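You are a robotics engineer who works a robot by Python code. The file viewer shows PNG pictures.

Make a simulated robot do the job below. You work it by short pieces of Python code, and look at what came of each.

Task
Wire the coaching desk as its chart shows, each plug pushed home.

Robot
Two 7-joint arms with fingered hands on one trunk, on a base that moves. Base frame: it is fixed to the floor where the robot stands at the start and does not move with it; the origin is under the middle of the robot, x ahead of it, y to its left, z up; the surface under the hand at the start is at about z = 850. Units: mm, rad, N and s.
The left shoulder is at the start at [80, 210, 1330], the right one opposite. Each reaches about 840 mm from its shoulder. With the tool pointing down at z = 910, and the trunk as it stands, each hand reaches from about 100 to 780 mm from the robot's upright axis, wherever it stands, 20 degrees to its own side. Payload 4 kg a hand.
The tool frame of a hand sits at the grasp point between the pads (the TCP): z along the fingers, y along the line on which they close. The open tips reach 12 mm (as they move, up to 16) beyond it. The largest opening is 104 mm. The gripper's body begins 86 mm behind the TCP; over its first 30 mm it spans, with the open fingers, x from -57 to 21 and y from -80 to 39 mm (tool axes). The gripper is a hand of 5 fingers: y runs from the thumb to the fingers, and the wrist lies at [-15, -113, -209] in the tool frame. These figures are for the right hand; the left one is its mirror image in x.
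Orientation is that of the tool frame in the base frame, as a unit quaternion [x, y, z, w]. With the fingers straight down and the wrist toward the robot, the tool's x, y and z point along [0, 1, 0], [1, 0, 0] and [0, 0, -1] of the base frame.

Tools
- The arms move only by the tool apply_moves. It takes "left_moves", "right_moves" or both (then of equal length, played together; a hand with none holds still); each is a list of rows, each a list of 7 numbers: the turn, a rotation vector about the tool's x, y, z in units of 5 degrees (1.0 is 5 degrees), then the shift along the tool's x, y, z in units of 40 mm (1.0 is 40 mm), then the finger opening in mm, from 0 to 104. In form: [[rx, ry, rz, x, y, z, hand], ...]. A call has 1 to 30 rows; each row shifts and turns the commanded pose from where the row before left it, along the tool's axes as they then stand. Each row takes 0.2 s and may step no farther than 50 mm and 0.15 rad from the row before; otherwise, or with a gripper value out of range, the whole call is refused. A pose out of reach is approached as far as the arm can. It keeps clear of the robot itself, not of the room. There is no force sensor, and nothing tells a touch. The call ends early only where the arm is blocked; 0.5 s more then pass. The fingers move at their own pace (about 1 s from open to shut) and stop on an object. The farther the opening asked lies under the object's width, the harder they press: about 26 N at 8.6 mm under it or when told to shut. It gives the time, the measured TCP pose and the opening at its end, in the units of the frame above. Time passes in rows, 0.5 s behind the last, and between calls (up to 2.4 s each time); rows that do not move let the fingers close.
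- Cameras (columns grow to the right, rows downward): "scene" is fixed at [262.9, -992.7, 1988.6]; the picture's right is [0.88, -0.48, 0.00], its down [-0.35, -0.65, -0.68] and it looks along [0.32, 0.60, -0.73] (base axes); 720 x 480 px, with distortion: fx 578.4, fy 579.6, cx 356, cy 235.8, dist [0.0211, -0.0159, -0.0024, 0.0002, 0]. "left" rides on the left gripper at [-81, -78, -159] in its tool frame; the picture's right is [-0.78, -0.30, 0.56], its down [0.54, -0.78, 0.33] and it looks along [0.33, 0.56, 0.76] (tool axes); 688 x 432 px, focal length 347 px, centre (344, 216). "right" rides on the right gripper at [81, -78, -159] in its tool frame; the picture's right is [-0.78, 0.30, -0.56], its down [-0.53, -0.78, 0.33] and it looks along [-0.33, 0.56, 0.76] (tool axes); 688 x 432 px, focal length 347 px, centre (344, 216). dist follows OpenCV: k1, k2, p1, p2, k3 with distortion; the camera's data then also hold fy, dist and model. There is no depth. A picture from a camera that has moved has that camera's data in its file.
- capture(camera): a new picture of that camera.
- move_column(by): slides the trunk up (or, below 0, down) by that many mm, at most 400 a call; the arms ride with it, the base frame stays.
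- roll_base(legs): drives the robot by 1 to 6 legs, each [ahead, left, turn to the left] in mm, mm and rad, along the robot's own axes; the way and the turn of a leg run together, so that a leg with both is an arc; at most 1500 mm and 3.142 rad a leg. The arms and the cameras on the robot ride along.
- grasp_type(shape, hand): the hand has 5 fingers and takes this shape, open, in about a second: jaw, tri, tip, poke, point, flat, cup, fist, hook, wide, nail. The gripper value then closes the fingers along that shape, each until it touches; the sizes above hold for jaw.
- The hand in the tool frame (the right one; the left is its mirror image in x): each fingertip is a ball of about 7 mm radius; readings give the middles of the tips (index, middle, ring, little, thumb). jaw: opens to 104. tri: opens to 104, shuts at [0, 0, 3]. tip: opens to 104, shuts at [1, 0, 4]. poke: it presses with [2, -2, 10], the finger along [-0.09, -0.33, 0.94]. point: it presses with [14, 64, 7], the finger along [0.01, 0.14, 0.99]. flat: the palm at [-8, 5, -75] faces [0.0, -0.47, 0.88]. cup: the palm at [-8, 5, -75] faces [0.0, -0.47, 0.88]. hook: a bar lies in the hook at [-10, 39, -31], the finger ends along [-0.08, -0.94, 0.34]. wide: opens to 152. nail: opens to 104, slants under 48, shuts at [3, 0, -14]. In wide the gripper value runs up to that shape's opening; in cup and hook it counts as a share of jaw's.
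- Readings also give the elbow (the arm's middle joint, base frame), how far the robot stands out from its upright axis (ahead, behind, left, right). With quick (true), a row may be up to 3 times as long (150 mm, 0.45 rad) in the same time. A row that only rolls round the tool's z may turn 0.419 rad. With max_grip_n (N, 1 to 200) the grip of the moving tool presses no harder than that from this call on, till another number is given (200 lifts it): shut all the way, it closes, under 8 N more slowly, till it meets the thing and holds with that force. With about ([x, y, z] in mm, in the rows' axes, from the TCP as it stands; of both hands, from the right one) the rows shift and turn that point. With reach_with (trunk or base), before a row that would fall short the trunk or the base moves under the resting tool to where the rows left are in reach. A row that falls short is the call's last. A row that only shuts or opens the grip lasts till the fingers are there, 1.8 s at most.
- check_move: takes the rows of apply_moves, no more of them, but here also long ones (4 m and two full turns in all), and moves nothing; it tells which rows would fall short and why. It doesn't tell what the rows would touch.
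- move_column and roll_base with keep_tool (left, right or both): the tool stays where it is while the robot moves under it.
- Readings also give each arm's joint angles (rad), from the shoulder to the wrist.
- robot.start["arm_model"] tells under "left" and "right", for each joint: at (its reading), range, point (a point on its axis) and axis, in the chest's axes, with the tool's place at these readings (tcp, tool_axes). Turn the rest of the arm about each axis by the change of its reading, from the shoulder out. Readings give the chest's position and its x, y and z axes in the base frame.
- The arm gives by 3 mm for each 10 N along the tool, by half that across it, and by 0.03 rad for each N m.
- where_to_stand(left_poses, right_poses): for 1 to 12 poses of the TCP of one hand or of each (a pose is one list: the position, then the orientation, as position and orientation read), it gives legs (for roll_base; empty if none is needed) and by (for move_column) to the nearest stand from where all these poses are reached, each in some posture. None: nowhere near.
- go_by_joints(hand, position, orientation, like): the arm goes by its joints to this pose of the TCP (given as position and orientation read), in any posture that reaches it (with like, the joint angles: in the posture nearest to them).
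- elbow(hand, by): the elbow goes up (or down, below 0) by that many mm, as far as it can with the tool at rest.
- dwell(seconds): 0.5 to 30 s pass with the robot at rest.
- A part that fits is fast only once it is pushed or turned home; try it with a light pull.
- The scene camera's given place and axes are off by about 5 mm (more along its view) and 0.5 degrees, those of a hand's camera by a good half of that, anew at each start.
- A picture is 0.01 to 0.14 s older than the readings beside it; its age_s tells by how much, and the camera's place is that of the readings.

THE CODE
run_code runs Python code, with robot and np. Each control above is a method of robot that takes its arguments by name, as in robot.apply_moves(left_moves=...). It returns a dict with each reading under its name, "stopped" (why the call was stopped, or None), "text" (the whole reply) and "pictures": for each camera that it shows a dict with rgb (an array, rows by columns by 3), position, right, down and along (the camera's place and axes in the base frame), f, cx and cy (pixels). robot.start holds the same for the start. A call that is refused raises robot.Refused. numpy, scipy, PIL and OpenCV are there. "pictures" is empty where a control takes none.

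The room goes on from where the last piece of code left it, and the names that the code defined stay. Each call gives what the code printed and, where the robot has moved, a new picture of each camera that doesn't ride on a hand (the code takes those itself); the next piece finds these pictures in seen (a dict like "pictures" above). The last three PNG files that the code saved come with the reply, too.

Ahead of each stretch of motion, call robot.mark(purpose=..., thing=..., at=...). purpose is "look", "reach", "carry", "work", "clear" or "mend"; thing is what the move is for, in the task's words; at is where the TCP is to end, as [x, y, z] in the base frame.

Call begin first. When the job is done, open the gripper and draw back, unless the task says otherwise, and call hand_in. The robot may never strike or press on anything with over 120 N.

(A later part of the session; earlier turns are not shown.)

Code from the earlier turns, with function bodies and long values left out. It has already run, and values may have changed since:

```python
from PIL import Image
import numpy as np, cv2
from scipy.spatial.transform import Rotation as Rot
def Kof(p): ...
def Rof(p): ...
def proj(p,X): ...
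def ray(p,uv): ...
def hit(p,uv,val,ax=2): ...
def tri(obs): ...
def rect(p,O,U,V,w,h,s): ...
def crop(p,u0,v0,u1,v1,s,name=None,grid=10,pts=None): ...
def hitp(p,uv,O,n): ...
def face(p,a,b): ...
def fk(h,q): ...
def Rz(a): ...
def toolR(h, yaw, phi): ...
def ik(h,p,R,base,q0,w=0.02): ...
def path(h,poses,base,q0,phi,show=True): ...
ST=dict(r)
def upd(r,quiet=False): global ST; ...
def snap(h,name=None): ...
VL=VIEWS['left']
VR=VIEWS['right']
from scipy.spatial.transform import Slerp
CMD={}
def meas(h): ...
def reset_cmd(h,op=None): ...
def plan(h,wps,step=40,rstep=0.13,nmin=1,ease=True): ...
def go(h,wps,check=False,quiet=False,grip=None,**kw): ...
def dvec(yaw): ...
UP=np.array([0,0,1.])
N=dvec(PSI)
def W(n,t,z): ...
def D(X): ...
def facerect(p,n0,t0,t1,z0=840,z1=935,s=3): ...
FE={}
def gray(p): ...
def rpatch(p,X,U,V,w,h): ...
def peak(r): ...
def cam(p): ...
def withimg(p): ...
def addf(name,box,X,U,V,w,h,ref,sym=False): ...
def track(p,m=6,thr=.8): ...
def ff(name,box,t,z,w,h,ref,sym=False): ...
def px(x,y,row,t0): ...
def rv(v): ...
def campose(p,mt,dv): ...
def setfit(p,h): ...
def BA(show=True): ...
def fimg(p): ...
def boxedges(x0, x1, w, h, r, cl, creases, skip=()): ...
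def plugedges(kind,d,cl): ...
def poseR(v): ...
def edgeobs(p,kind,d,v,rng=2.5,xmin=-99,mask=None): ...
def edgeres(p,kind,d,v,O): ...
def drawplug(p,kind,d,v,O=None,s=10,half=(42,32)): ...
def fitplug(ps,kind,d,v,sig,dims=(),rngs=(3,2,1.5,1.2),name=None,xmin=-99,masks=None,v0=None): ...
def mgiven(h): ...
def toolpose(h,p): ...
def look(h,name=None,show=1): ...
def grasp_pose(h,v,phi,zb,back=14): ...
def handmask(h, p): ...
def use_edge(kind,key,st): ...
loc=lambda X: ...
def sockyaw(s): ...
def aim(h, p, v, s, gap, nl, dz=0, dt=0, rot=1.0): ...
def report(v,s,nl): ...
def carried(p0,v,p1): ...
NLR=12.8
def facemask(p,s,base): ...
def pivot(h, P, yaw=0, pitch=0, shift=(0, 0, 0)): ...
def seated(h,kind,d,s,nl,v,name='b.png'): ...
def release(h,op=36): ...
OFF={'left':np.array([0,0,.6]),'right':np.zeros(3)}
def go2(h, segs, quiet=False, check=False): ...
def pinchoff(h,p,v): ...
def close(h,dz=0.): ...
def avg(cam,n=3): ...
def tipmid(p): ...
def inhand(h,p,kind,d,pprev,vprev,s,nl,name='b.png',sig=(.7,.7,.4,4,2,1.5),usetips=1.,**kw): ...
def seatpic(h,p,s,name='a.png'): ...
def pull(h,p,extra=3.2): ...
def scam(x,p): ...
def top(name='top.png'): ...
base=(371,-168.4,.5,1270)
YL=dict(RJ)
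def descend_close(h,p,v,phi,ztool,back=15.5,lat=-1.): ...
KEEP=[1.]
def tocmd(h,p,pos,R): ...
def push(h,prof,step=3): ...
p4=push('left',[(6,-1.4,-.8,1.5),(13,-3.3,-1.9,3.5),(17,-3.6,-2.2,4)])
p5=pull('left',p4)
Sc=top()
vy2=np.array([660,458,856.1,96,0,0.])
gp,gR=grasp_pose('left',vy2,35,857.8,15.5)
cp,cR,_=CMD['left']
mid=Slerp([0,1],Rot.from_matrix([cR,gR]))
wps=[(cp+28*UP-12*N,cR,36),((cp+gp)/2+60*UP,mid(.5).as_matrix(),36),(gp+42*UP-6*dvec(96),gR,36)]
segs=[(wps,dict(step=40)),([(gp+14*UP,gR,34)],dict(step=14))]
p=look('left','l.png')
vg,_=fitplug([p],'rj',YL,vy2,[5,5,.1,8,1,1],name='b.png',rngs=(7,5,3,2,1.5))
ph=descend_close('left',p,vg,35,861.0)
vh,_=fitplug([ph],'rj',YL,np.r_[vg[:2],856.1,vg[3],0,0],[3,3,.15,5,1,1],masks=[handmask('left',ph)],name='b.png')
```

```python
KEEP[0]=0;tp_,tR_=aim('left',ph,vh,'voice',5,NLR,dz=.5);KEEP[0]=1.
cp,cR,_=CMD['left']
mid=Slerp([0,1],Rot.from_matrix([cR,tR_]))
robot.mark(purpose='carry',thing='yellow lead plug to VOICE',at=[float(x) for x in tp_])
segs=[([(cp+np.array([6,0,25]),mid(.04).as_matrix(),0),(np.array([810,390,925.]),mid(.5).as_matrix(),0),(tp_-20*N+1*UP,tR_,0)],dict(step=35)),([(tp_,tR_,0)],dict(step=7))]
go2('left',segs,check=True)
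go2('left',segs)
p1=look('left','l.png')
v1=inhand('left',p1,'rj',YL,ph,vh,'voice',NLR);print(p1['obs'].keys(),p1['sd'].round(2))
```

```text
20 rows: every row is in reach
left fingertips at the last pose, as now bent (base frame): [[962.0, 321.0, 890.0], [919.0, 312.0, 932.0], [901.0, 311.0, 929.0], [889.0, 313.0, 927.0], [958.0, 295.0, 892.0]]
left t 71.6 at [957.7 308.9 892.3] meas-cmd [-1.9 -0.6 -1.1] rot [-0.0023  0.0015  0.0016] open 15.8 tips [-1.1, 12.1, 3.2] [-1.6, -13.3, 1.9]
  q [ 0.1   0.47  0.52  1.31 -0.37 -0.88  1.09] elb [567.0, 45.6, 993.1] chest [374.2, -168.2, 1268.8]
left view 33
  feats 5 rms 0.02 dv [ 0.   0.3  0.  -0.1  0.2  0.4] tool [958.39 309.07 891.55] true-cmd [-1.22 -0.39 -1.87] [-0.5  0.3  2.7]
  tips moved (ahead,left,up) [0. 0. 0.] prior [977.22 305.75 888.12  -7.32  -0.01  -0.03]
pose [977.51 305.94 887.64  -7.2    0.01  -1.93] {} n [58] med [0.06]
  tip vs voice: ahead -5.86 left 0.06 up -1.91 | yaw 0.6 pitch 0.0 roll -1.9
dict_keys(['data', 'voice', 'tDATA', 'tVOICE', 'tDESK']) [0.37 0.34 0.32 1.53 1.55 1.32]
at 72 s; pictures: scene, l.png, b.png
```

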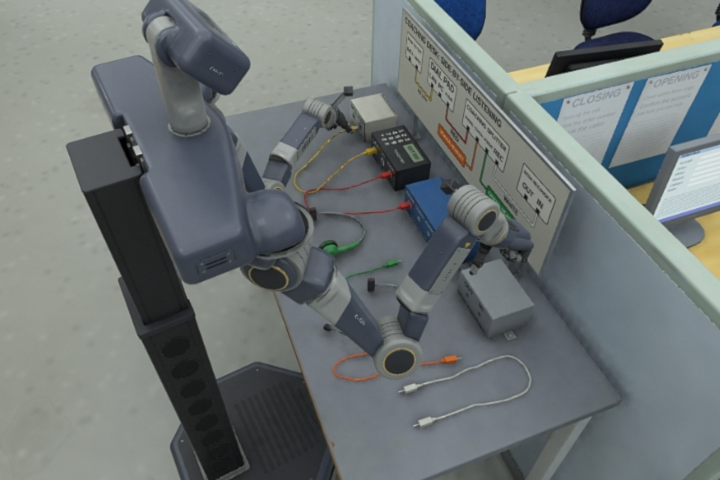

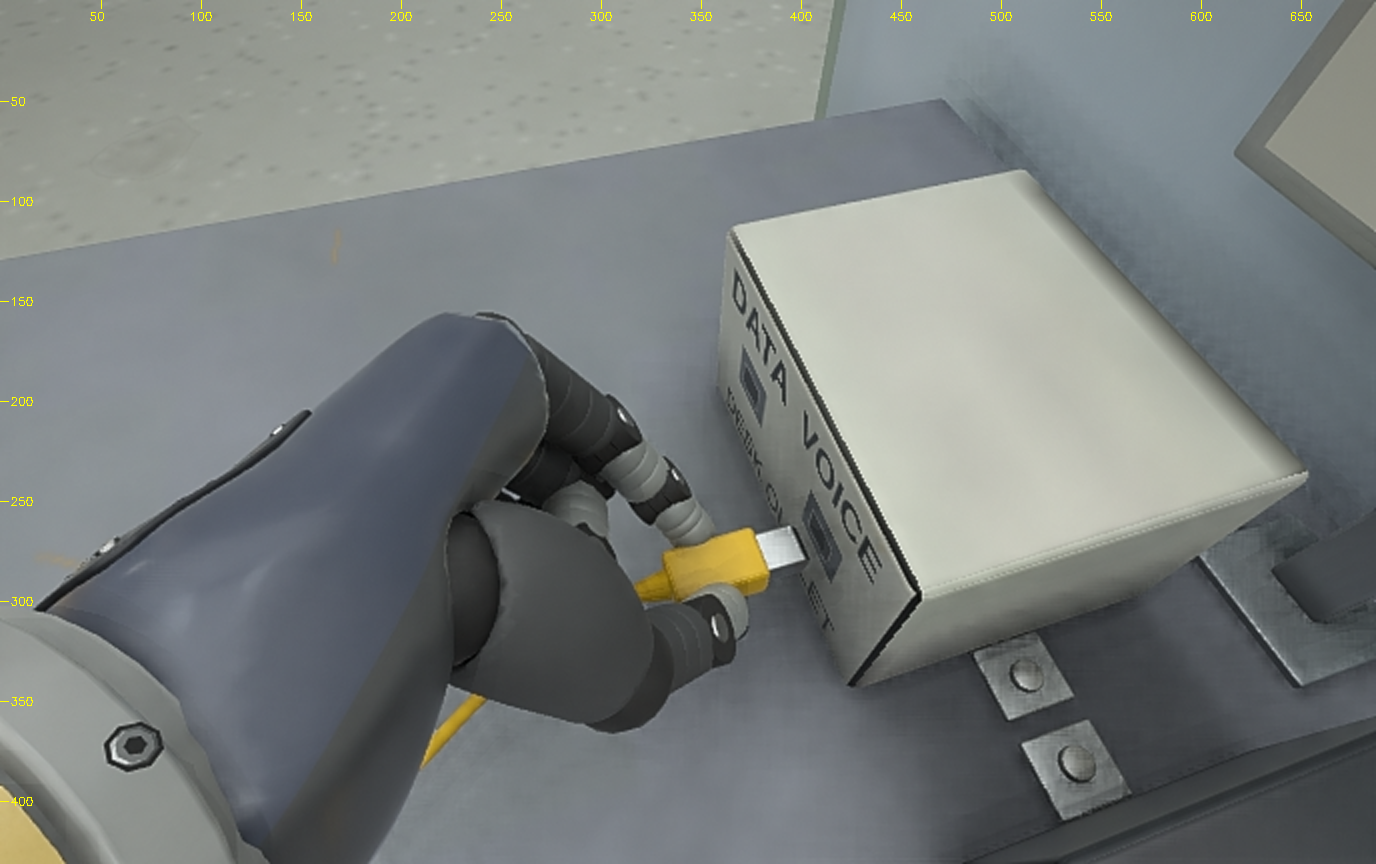

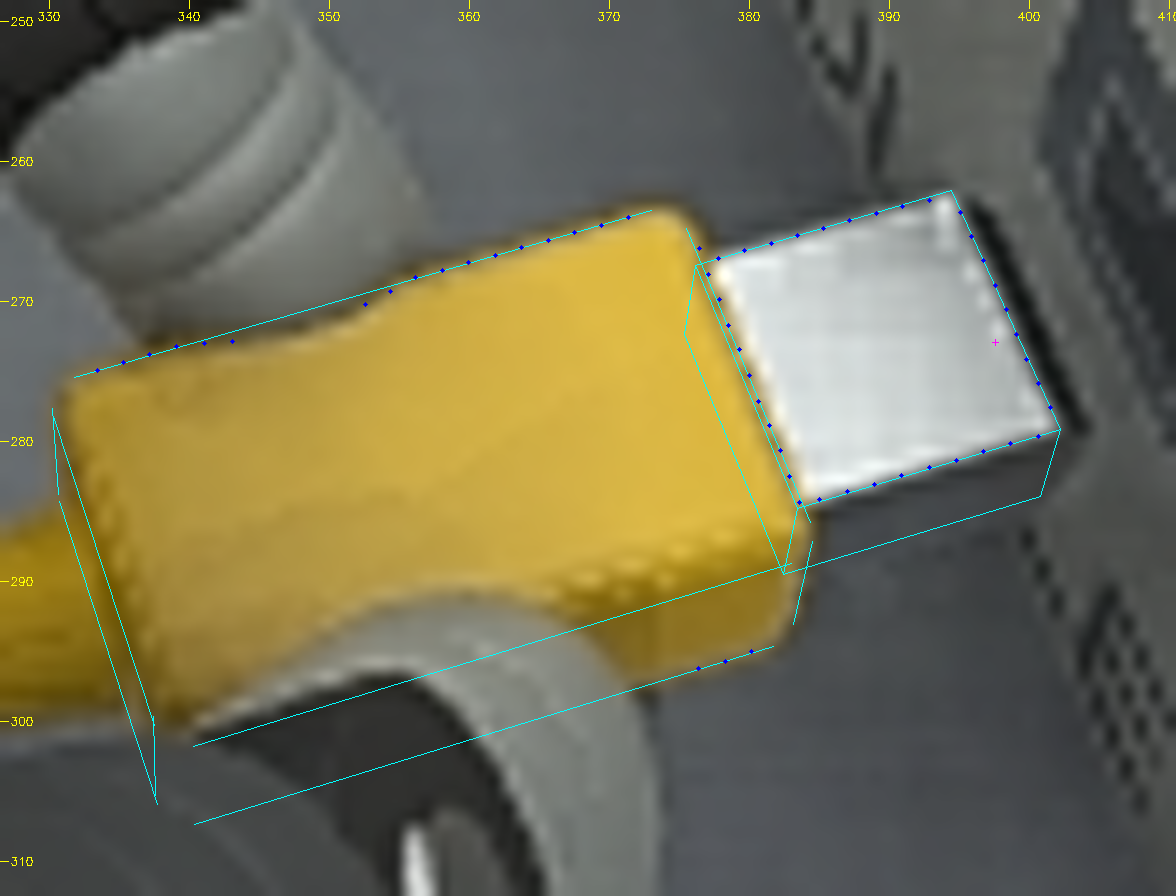

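```python
v1=(v1+carried(ph,vh,p1))/2
KEEP[0]=.6;a=aim('left',p1,v1,'voice',1.2,NLR,dz=0.1,rot=0);KEEP[0]=1.
robot.mark(purpose='work',thing='yellow lead plug into VOICE',at=[float(x) for x in a[0]+14*N])
go('left',[(*a,0)],nmin=3)
p2=look('left')
v2=inhand('left',p2,'rj',YL,p1,v1,'voice',NLR,usetips=0,sig=(.5,.5,.15,3,1,1))
```

```text
left t 72.5 at [962.9 309.7 892. ] meas-cmd [-1.   1.  -2.4] rot [-0.0029  0.0016  0.0034] open 15.8 tips [-1.1, 12.1, 3.2] [-1.6, -13.3, 1.9]
  q [ 0.1   0.48  0.52  1.29 -0.38 -0.87  1.1 ] elb [572.2, 46.2, 996.6] chest [374.3, -168.2, 1268.8]
  settled after 2 rounds 0
left view 34
  feats 4 rms 0.12 dv [-1.6 -0.6 -0.3 -0.3  1.1 -1.7] tool [962.7  308.24 893.17] true-cmd [-1.18 -0.48 -1.28] [-1.4  1.5  1.7]
  tips moved (ahead,left,up) [0. 0. 0.] prior [981.48 304.88 889.43  -7.32   0.08  -1.06]
pose [981.64 304.97 889.36  -7.15   0.68  -1.97] {} n [58] med [0.08]
  tip vs voice: ahead -1.82 left -0.49 up -0.28 | yaw 0.7 pitch 0.7 roll -2.0
at 73 s; pictures: scene, b.png
```

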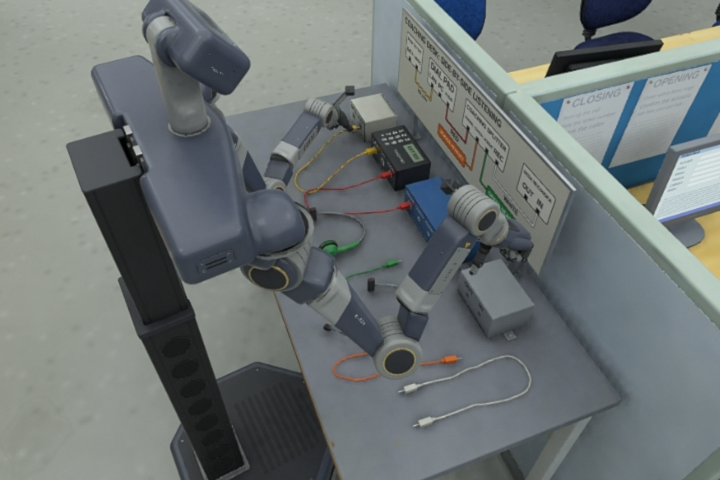

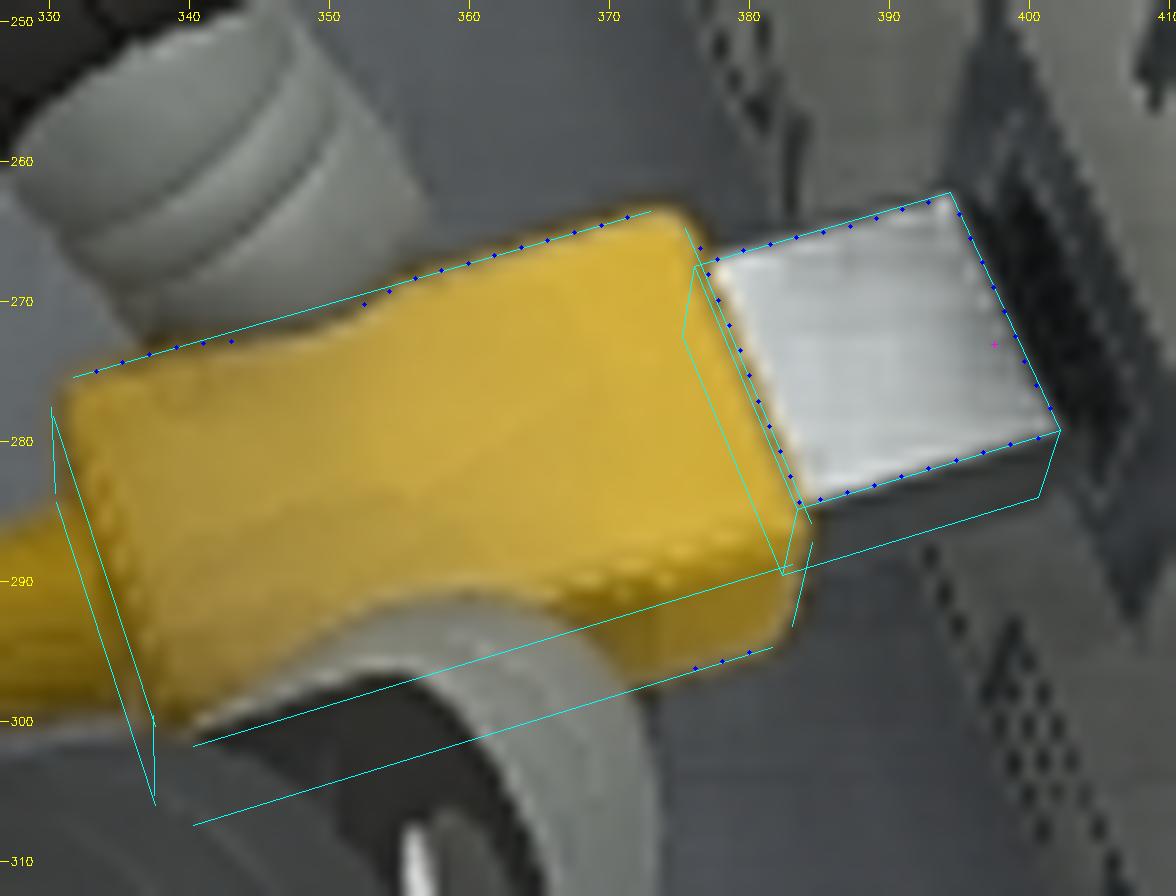

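```python
p4=push('left',[(2,.4,.3,0),(5.3,.4,.3,0),(11.3,-.7,-.4,1.3),(18.3,-2.6,-1.4,3.3),(22.5,-2.9,-1.7,3.7)]);_=seatpic('left',p4,'voice')
```

```text
left t 74.5 at [975.2 307.4 893.5] meas-cmd [-10.6   4.6   0.8] rot [0.001  0.0071 0.0052] open 14.4 tips [-1.1, 12.1, 3.2] [2.1, -11.7, 1.2]
left view 35
  feats 3 rms 0.07 dv [-0.3  0.  -0.3 -0.2  0.2 -0.2] tool [975.63 306.31 894.07] true-cmd [-10.15   3.55   1.32] [0.6 8.6 4.1]
at 75 s; pictures: scene, a.png
```

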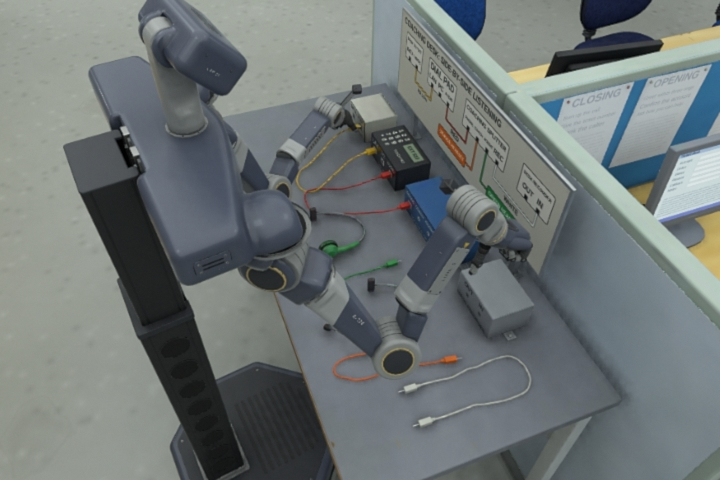

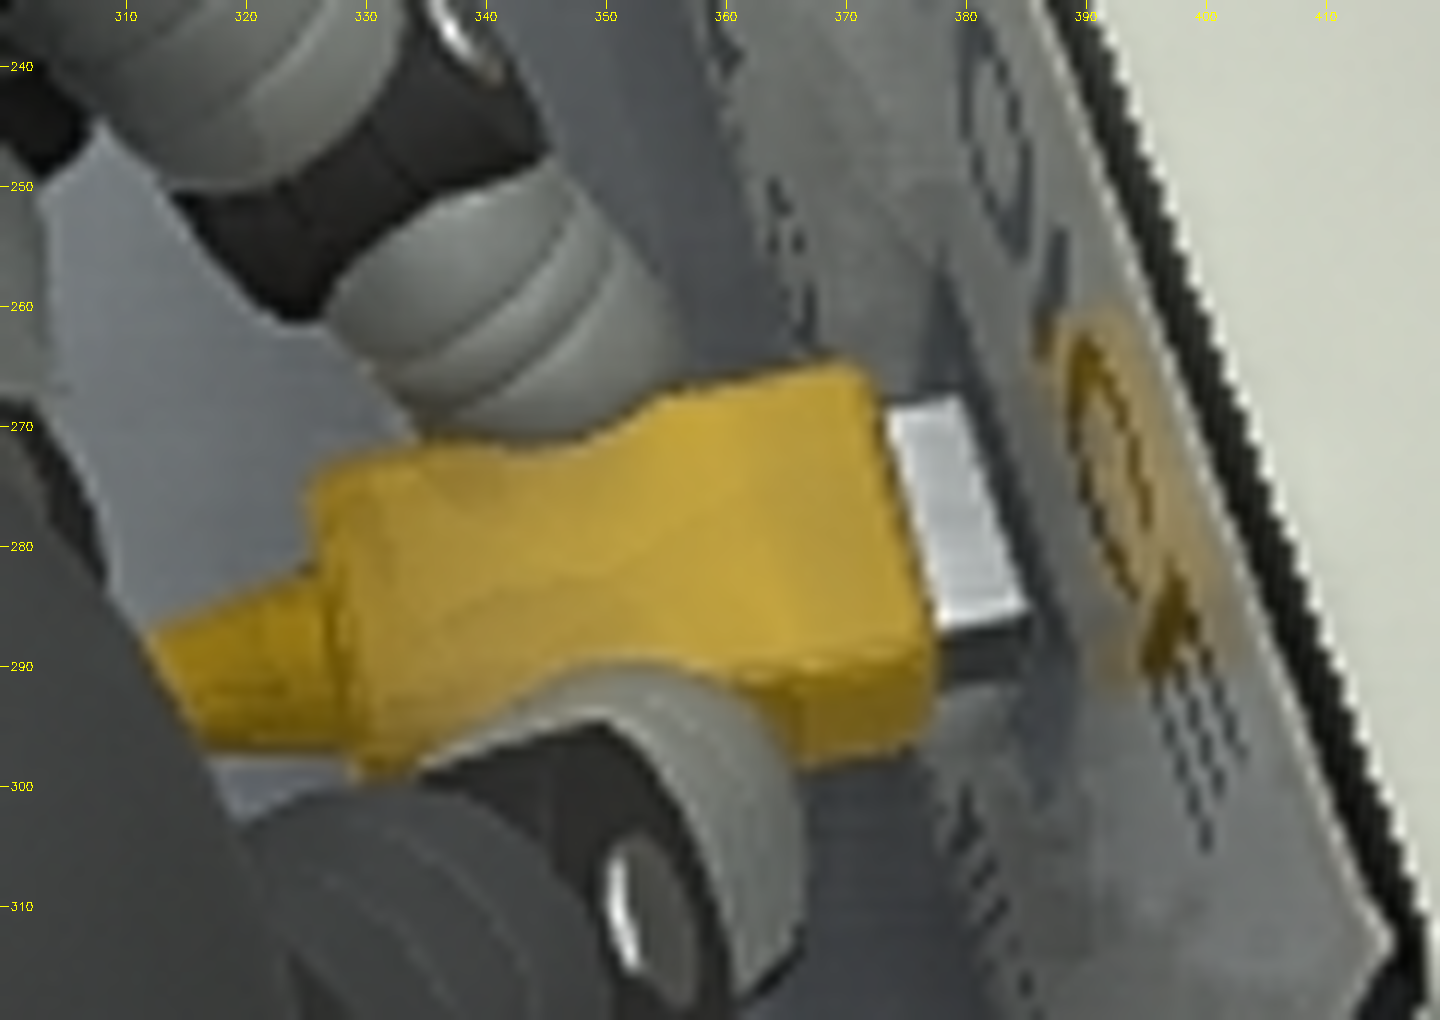

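```python
vp=v2.copy();vp[:3]=FE['voice']['X']-4.5*dvec(sockyaw(''));vp[3]=sockyaw('')-2;vp[4:]=0
v4,_=fitplug([p4],'rj',YL,vp,[1.5,1.5,.4,4,3,1.5],masks=[facemask(p4,'voice',handmask('left',p4))],name='c.png');report(v4,'voice',NLR)
for nm,q,vv,s in [('voice now',p4,v4,'voice'),('voice free',p2,v2,'voice')]:
    tp,tR=toolpose('left',q);print(nm,Rz(sockyaw('')).T@(tp-FE[s]['X']))
for nm,i,s in [('phone stuck',8,'phone'),('phone 7.9',9,'phone'),('phone 11',10,'phone'),('phone home',11,'phone'),('phone unl',12,'phone'),('audio stuck',19,'audio'),('audio stuck',20,'audio'),('audio in',21,'audio'),('audio unl',23,'audio'),('lan entry',28,'lan'),('lan in',29,'lan'),('lan unl',30,'lan')]:
    tp,tR=toolpose('left',VL[i]);print(nm,(Rz(sockyaw('')).T@(tp-FE[s]['X'])).round(1),round(np.degrees(np.arctan2(tR[1,1],tR[0,1]))-90-sockyaw(''),1))
```

```text
pose [991.85 304.48 889.7   -9.95  -1.88  -0.17] {} n [35] med [0.06]
  tip vs voice: ahead 8.29 left -0.22 up 0.65 | yaw -2.1 pitch -1.9 roll -0.2
voice now [-20.81318229  -0.1726275    4.60306327]
voice free [-33.85562197  -0.02309859   3.77582281]
phone stuck [-20.6  -1.    7.7] -0.2
phone 7.9 [-19.7  -3.1   6.3] 3.7
phone 11 [-16.9  -3.5   6. ] 3.6
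phone home [-15.4  -3.1   6.4] 3.6
phone unl [-17.1  -2.9   6.6] 3.3
audio stuck [-19.    0.6   6.1] 4.1
audio stuck [-18.8  -0.1   5.6] 6.3
audio in [-16.4  -2.1   5.3] 7.6
audio unl [-18.5  -2.4   5.1] 7.2
lan entry [-28.3  -0.3   6.1] 1.5
lan in [-16.1  -1.9   6. ] 5.4
lan unl [-19.1  -2.6   5.2] 5.1
at 75 s; pictures: c.png
```

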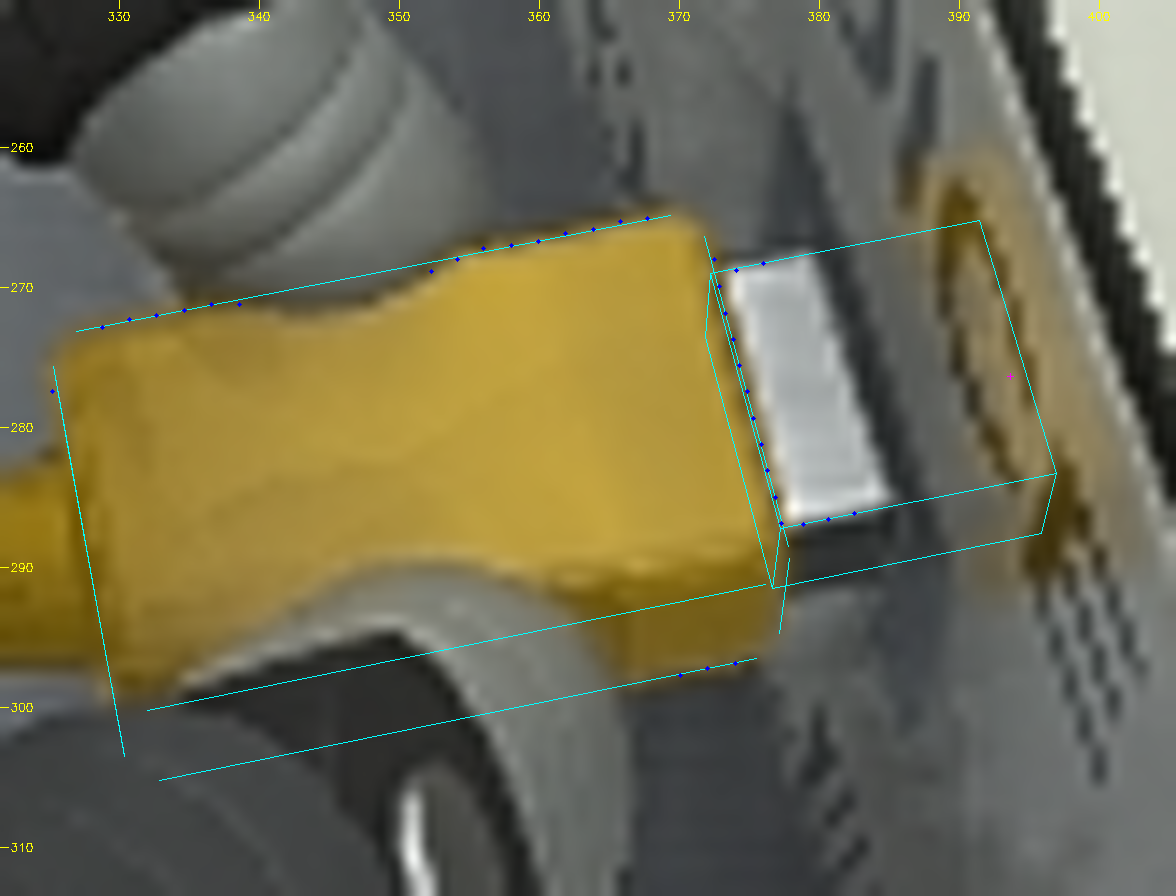

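```python
a=pivot('left',CMD['left'][0],yaw=1,shift=(0,-2.2,0))
go('left',[(*a,0)],nmin=3,quiet=True)
p5=look('left');_=seatpic('left',p5,'voice')
```

```text
left t 75.3 at [975.3 305.4 893.7] meas-cmd [-10.2   4.8   1. ] rot [-0.0009  0.001   0.0062] open 14.8 tips [-1.2, 12.5, 2.9] [0.3, -11.4, 0.5]
  settled after 3 rounds 0
left view 36
  feats 3 rms 0.09 dv [ 0.8 -0.4 -0.1  0.7  0.1 -0.8] tool [977.14 304.36 893.72] true-cmd [-8.33  3.78  0.97] [-0.2  2.8  6. ]
at 75 s; pictures: scene, a.png
```

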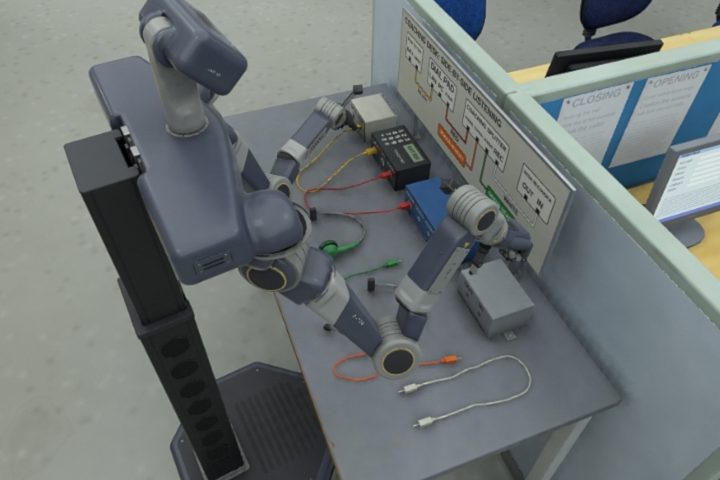

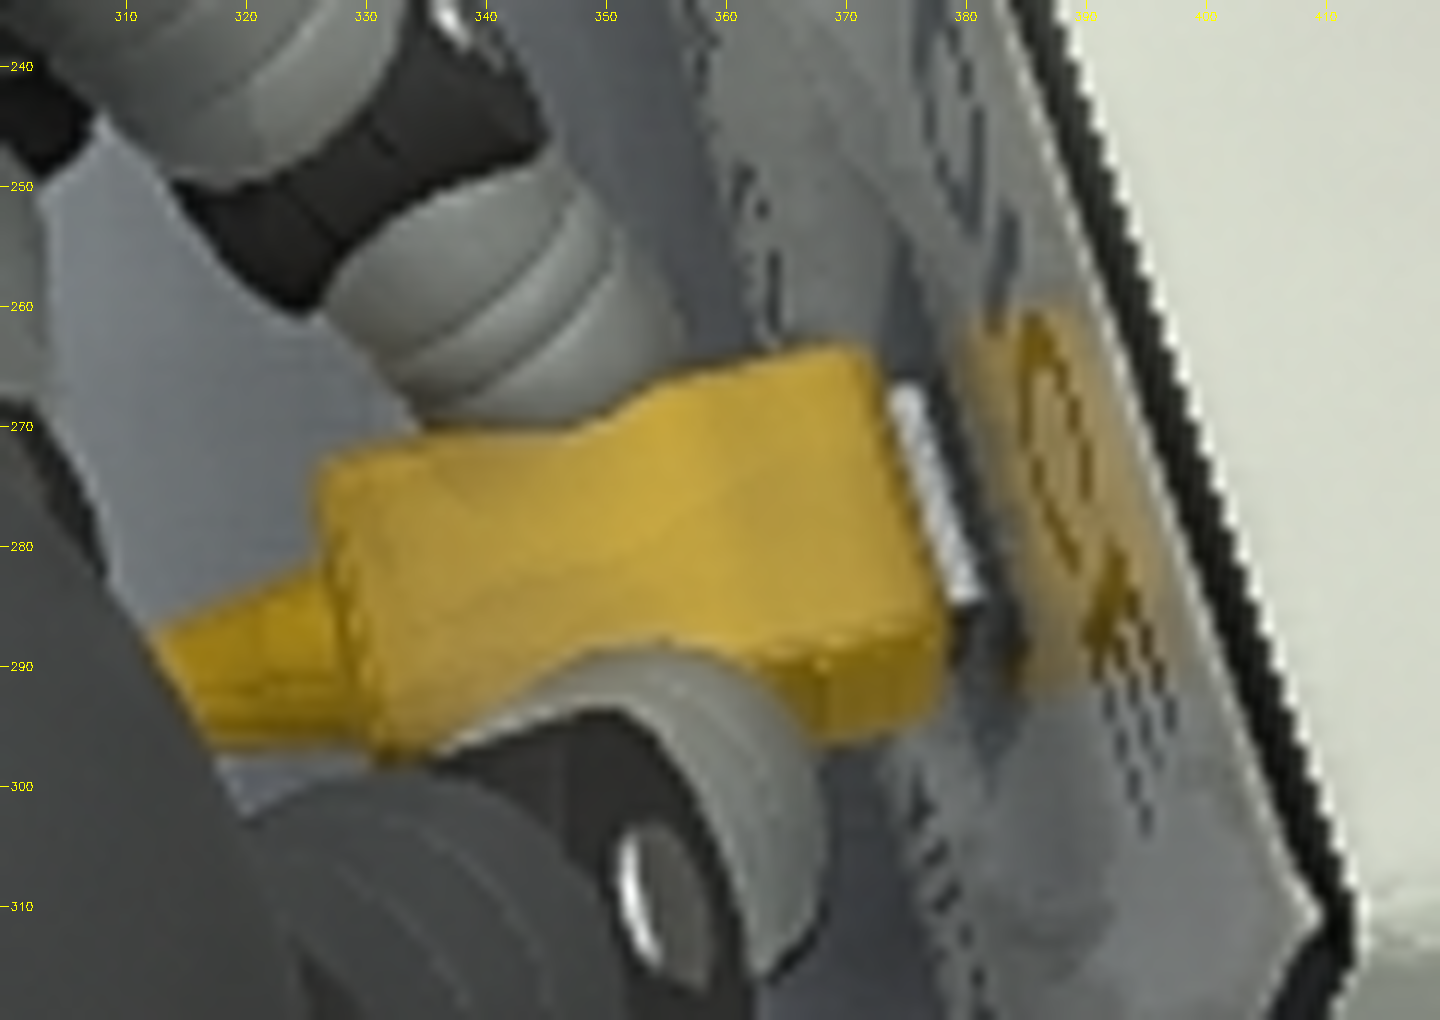

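```python
a=pivot('left',CMD['left'][0],shift=(2.5,-1.1,0))
go('left',[(*a,0)],nmin=3,quiet=True)
p6=look('left');_=seatpic('left',p6,'voice')
```

```text
left t 76.0 at [978.2 304.8 894.4] meas-cmd [-9.6  5.7  1.7] rot [-0.0001  0.0055  0.0106] open 15.0 tips [-1.2, 12.5, 2.9] [0.3, -11.4, 0.5]
  settled after 1 rounds 0
left view 37
  feats 3 rms 0.10 dv [-1.2 -1.1 -0.6 -0.   0.5 -0.3] tool [978.55 303.46 893.93] true-cmd [-9.24  4.31  1.18] [1.8 7.  9.8]
at 76 s; pictures: scene, a.png
```

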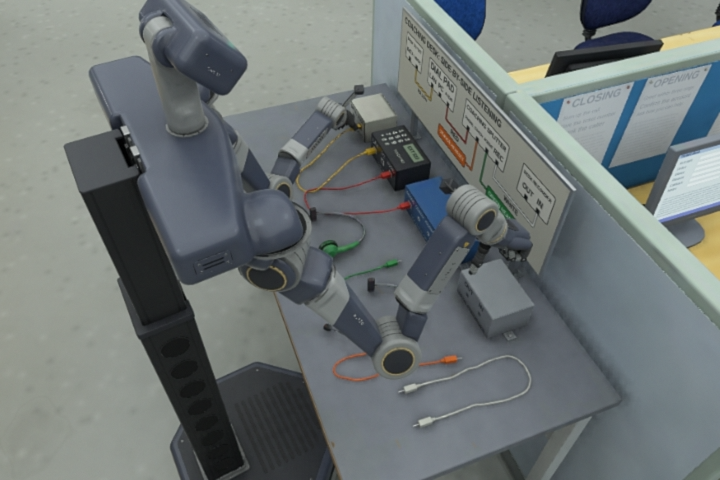

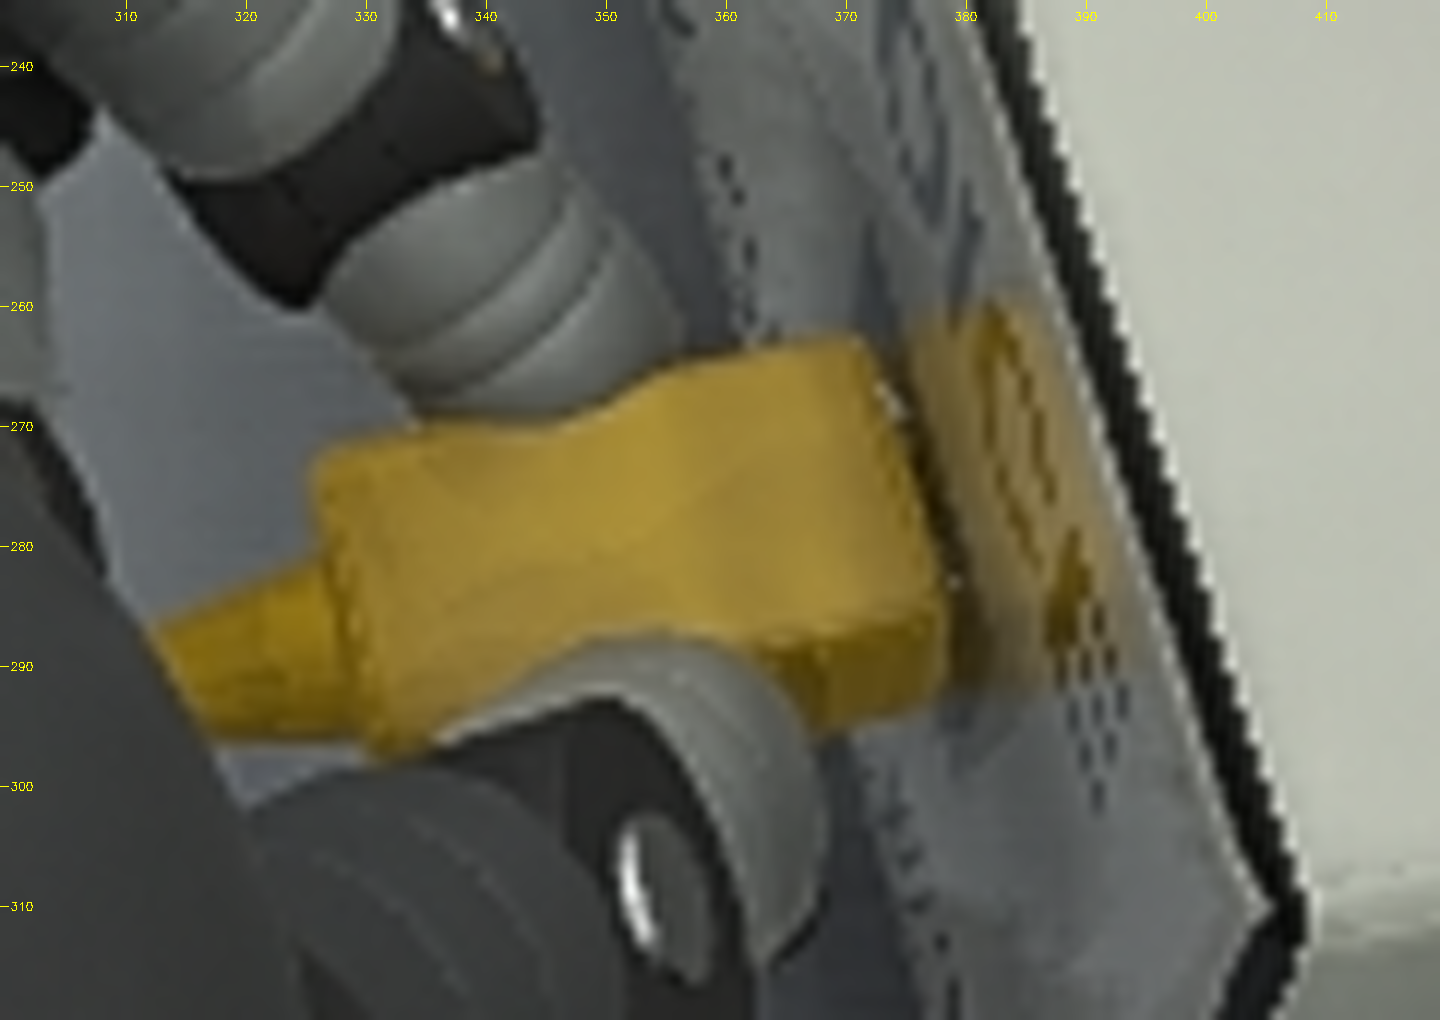

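```python
p7=pull('left',p6)
Image.fromarray(np.hstack([crop(q,335,245,395,310,12) for q in (p6,p7)])).save('a.png')
a=crop(VR[0],225,105,265,145,16);b=crop(VR[0],362,220,402,260,16)
Image.fromarray(np.hstack([a,b])).save('b.png')
Sc=top('c.png')
print(tri([(Sc,(392,263.3)),(cam(VR[0]),(245.3,123.3))]),tri([(Sc,(451,359.3)),(cam(VR[0]),(382.5,239))]))
```

```text
left t 77.4 at [976.7 303.6 892.4] meas-cmd [ 1.4 -0.  -1.3] rot [ 0.0022  0.0027 -0.0034] open 14.9 tips [-1.2, 12.5, 2.9] [-1.9, -11.8, 1.2]
  settled after 1 rounds 0
left view 38
  feats 3 rms 0.03 dv [ 0.1 -0.2 -0.2 -0.6  0.3  0.2] tool [976.13 304.11 893.63] true-cmd [ 0.79  0.5  -0.06] [ 2.4  1.8 -2.4]
(array([ 812.17378168, -199.6598911 ,  854.67343907]), [array([ 0.1, -0.2]), array([-0.1,  0.4])]) (array([ 781.85399668, -503.17137099,  854.47888104]), [array([-0.3,  0.4]), array([ 0.2, -0.5])])
at 77 s; pictures: scene, a.png, b.png, c.png
```

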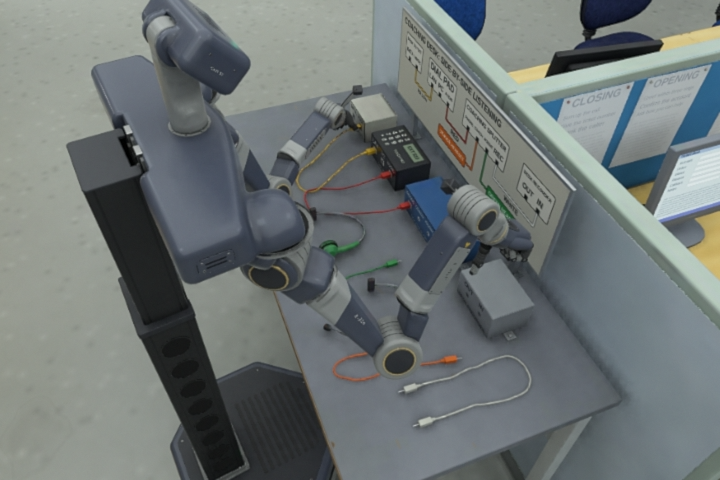

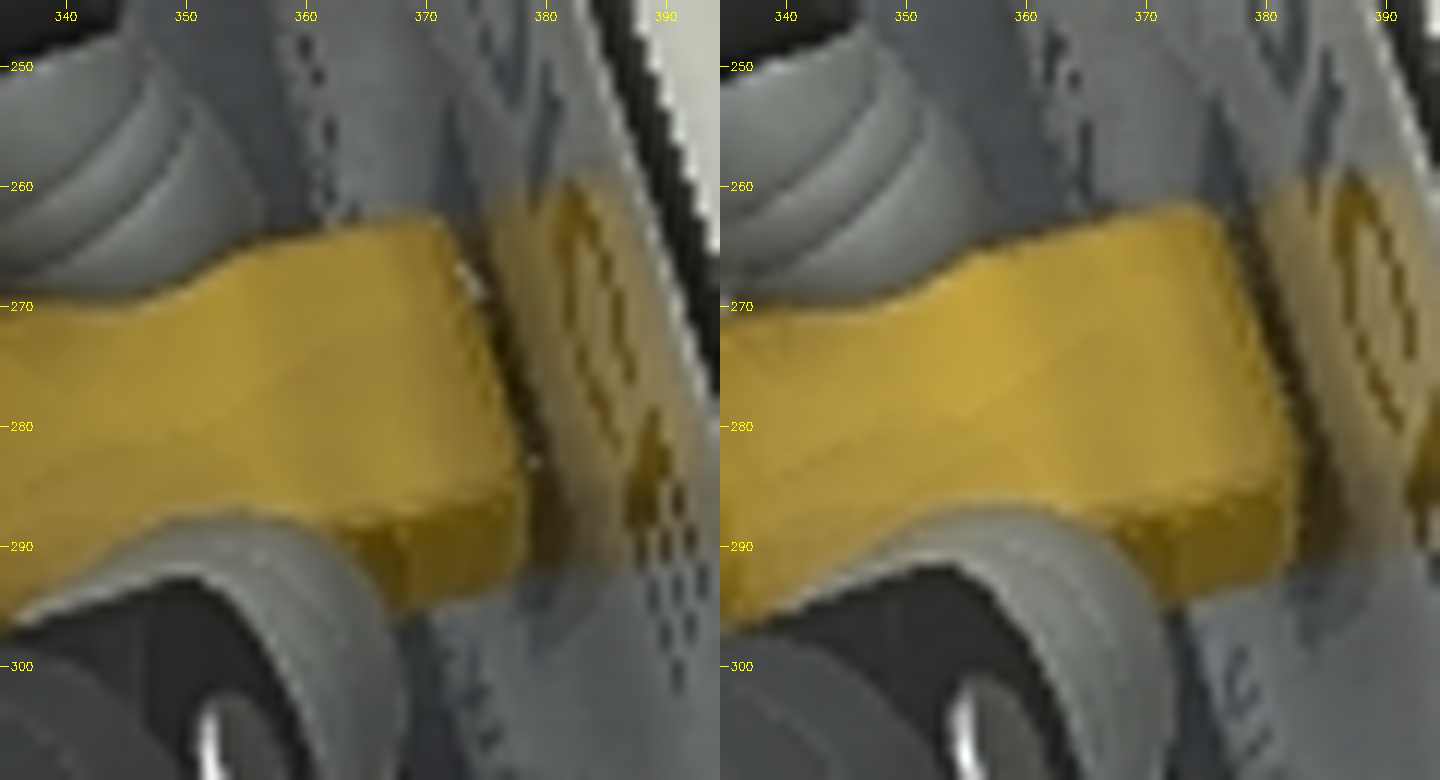

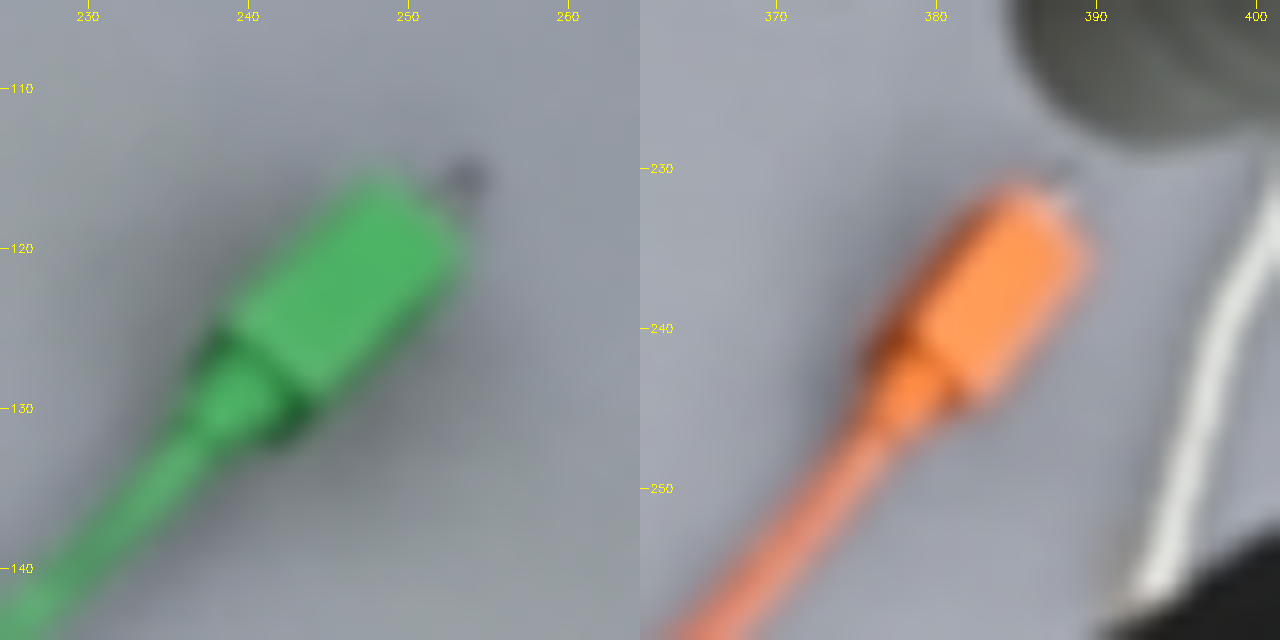

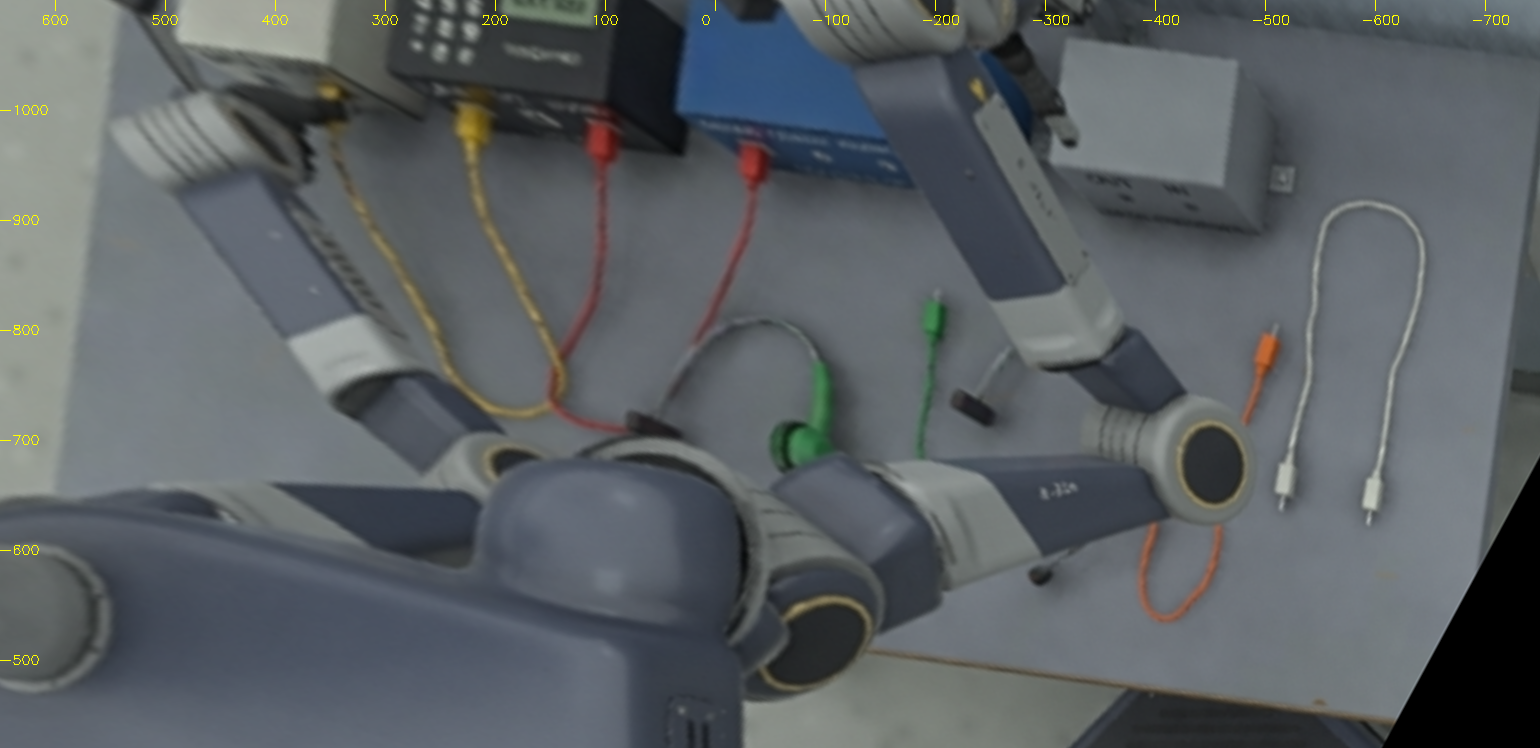

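```python
path('left',[('voice',(975,304,893),-4),('green',(810,-199.5,858),-5),('agent',(922,-177,893),-3)],base,ST['left_joint angles'],35)
path('right',[('orange',(780,-503,858),-15),('coach',(930,-120,893),-12)],base,ST['right_joint angles'],35)
vgr=np.array([825,-201,856.1,-5,0,0.])
gp,gR=grasp_pose('left',vgr,35,857.8,15.5)
cp,cR,_=CMD['left'];mid=Slerp([0,1],Rot.from_matrix([cR,gR]))
wps=[(cp+30*UP-14*N,cR,36),(np.array([870,60,975.]),mid(.5).as_matrix(),36),(gp+55*UP-4*dvec(-5)+np.array([0,12,0]),gR,36)]
segs=[(wps,dict(step=44)),([(gp+18*UP,gR,34)],dict(step=16))]
go2('left',segs,check=True)
a=crop(VL[1],648,190,688,250,12);b=crop(VL[2],648,160,688,220,12)
Image.fromarray(np.hstack([a,b])).save('b.png')
```

```text
left voice   err   0.0 marg 1.14 [ 0.03  0.53  0.56  1.23 -0.56 -0.87  1.24] elb [ 588.   37. 1003.] wr [ 835.  200. 1056.]
left green   err   0.0 marg 0.35 [-1.39  0.48  0.59  1.17 -1.12 -1.65  2.48] elb [464. -82. 997.] wr [ 668. -301. 1021.]
left agent   err   0.0 marg 0.61 [-1.18  0.78  0.86  0.96 -1.41 -1.4   2.32] elb [ 515. -149. 1048.] wr [ 784. -283. 1056.]
right orange  err   0.0 marg 0.75 [ 0.98 -0.28 -0.84  1.81 -0.97 -1.2   2.01] elb [ 388. -306.  986.] wr [ 682. -359. 1021.]
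right coach   err   0.0 marg 0.18 [-0.83  1.01  0.08  0.36 -0.86 -1.71  2.82] elb [ 617. -195. 1095.] wr [ 824.   19. 1056.]
20 rows: every row is in reach
left fingertips at the last pose, as now bent (base frame): [[808.0, -186.0, 877.0], [764.0, -198.0, 923.0], [746.0, -198.0, 919.0], [733.0, -197.0, 916.0], [806.0, -211.0, 880.0]]
at 77 s; pictures: scene, b.png
```

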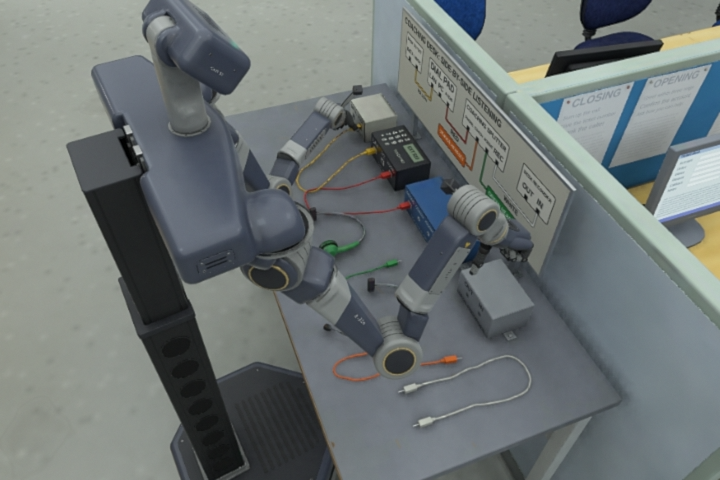

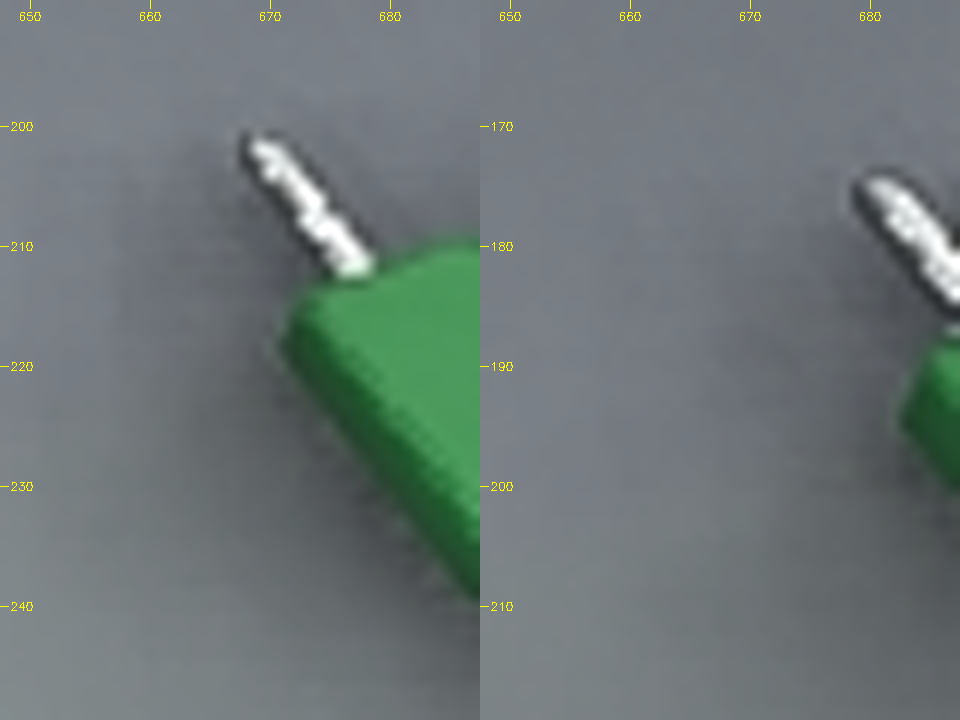

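```python
release('left')
robot.mark(purpose='reach',thing='green headset plug',at=[float(x) for x in gp])
go2('left',segs)
p=look('left','l.png')
crop(p,315,250,415,320,13,'b.png');
```

```text
released, opening 37.5
left t 83.9 at [ 804.1 -200.5  879.6] meas-cmd [-2.6 -1.6  0.9] rot [-0.0066 -0.0032  0.0013] open 35.5 tips [0.3, 24.5, 3.8] [0.1, -26.1, 3.0]
  q [-1.01  0.43 -0.02  1.26 -0.85 -1.86  2.54] elb [505.3, -49.0, 988.9] chest [374.0, -169.9, 1268.0]
  settled after 2 rounds 0
left view 39
  feats 12 rms 0.02 dv [-0.5  0.2  0.4  1.1 -0.8  0.2] tool [ 804.76 -200.55  878.79] true-cmd [-1.99 -1.65  0.12] [-4.5 -4.4  1.2]
at 84 s; pictures: scene, l.png, b.png
```

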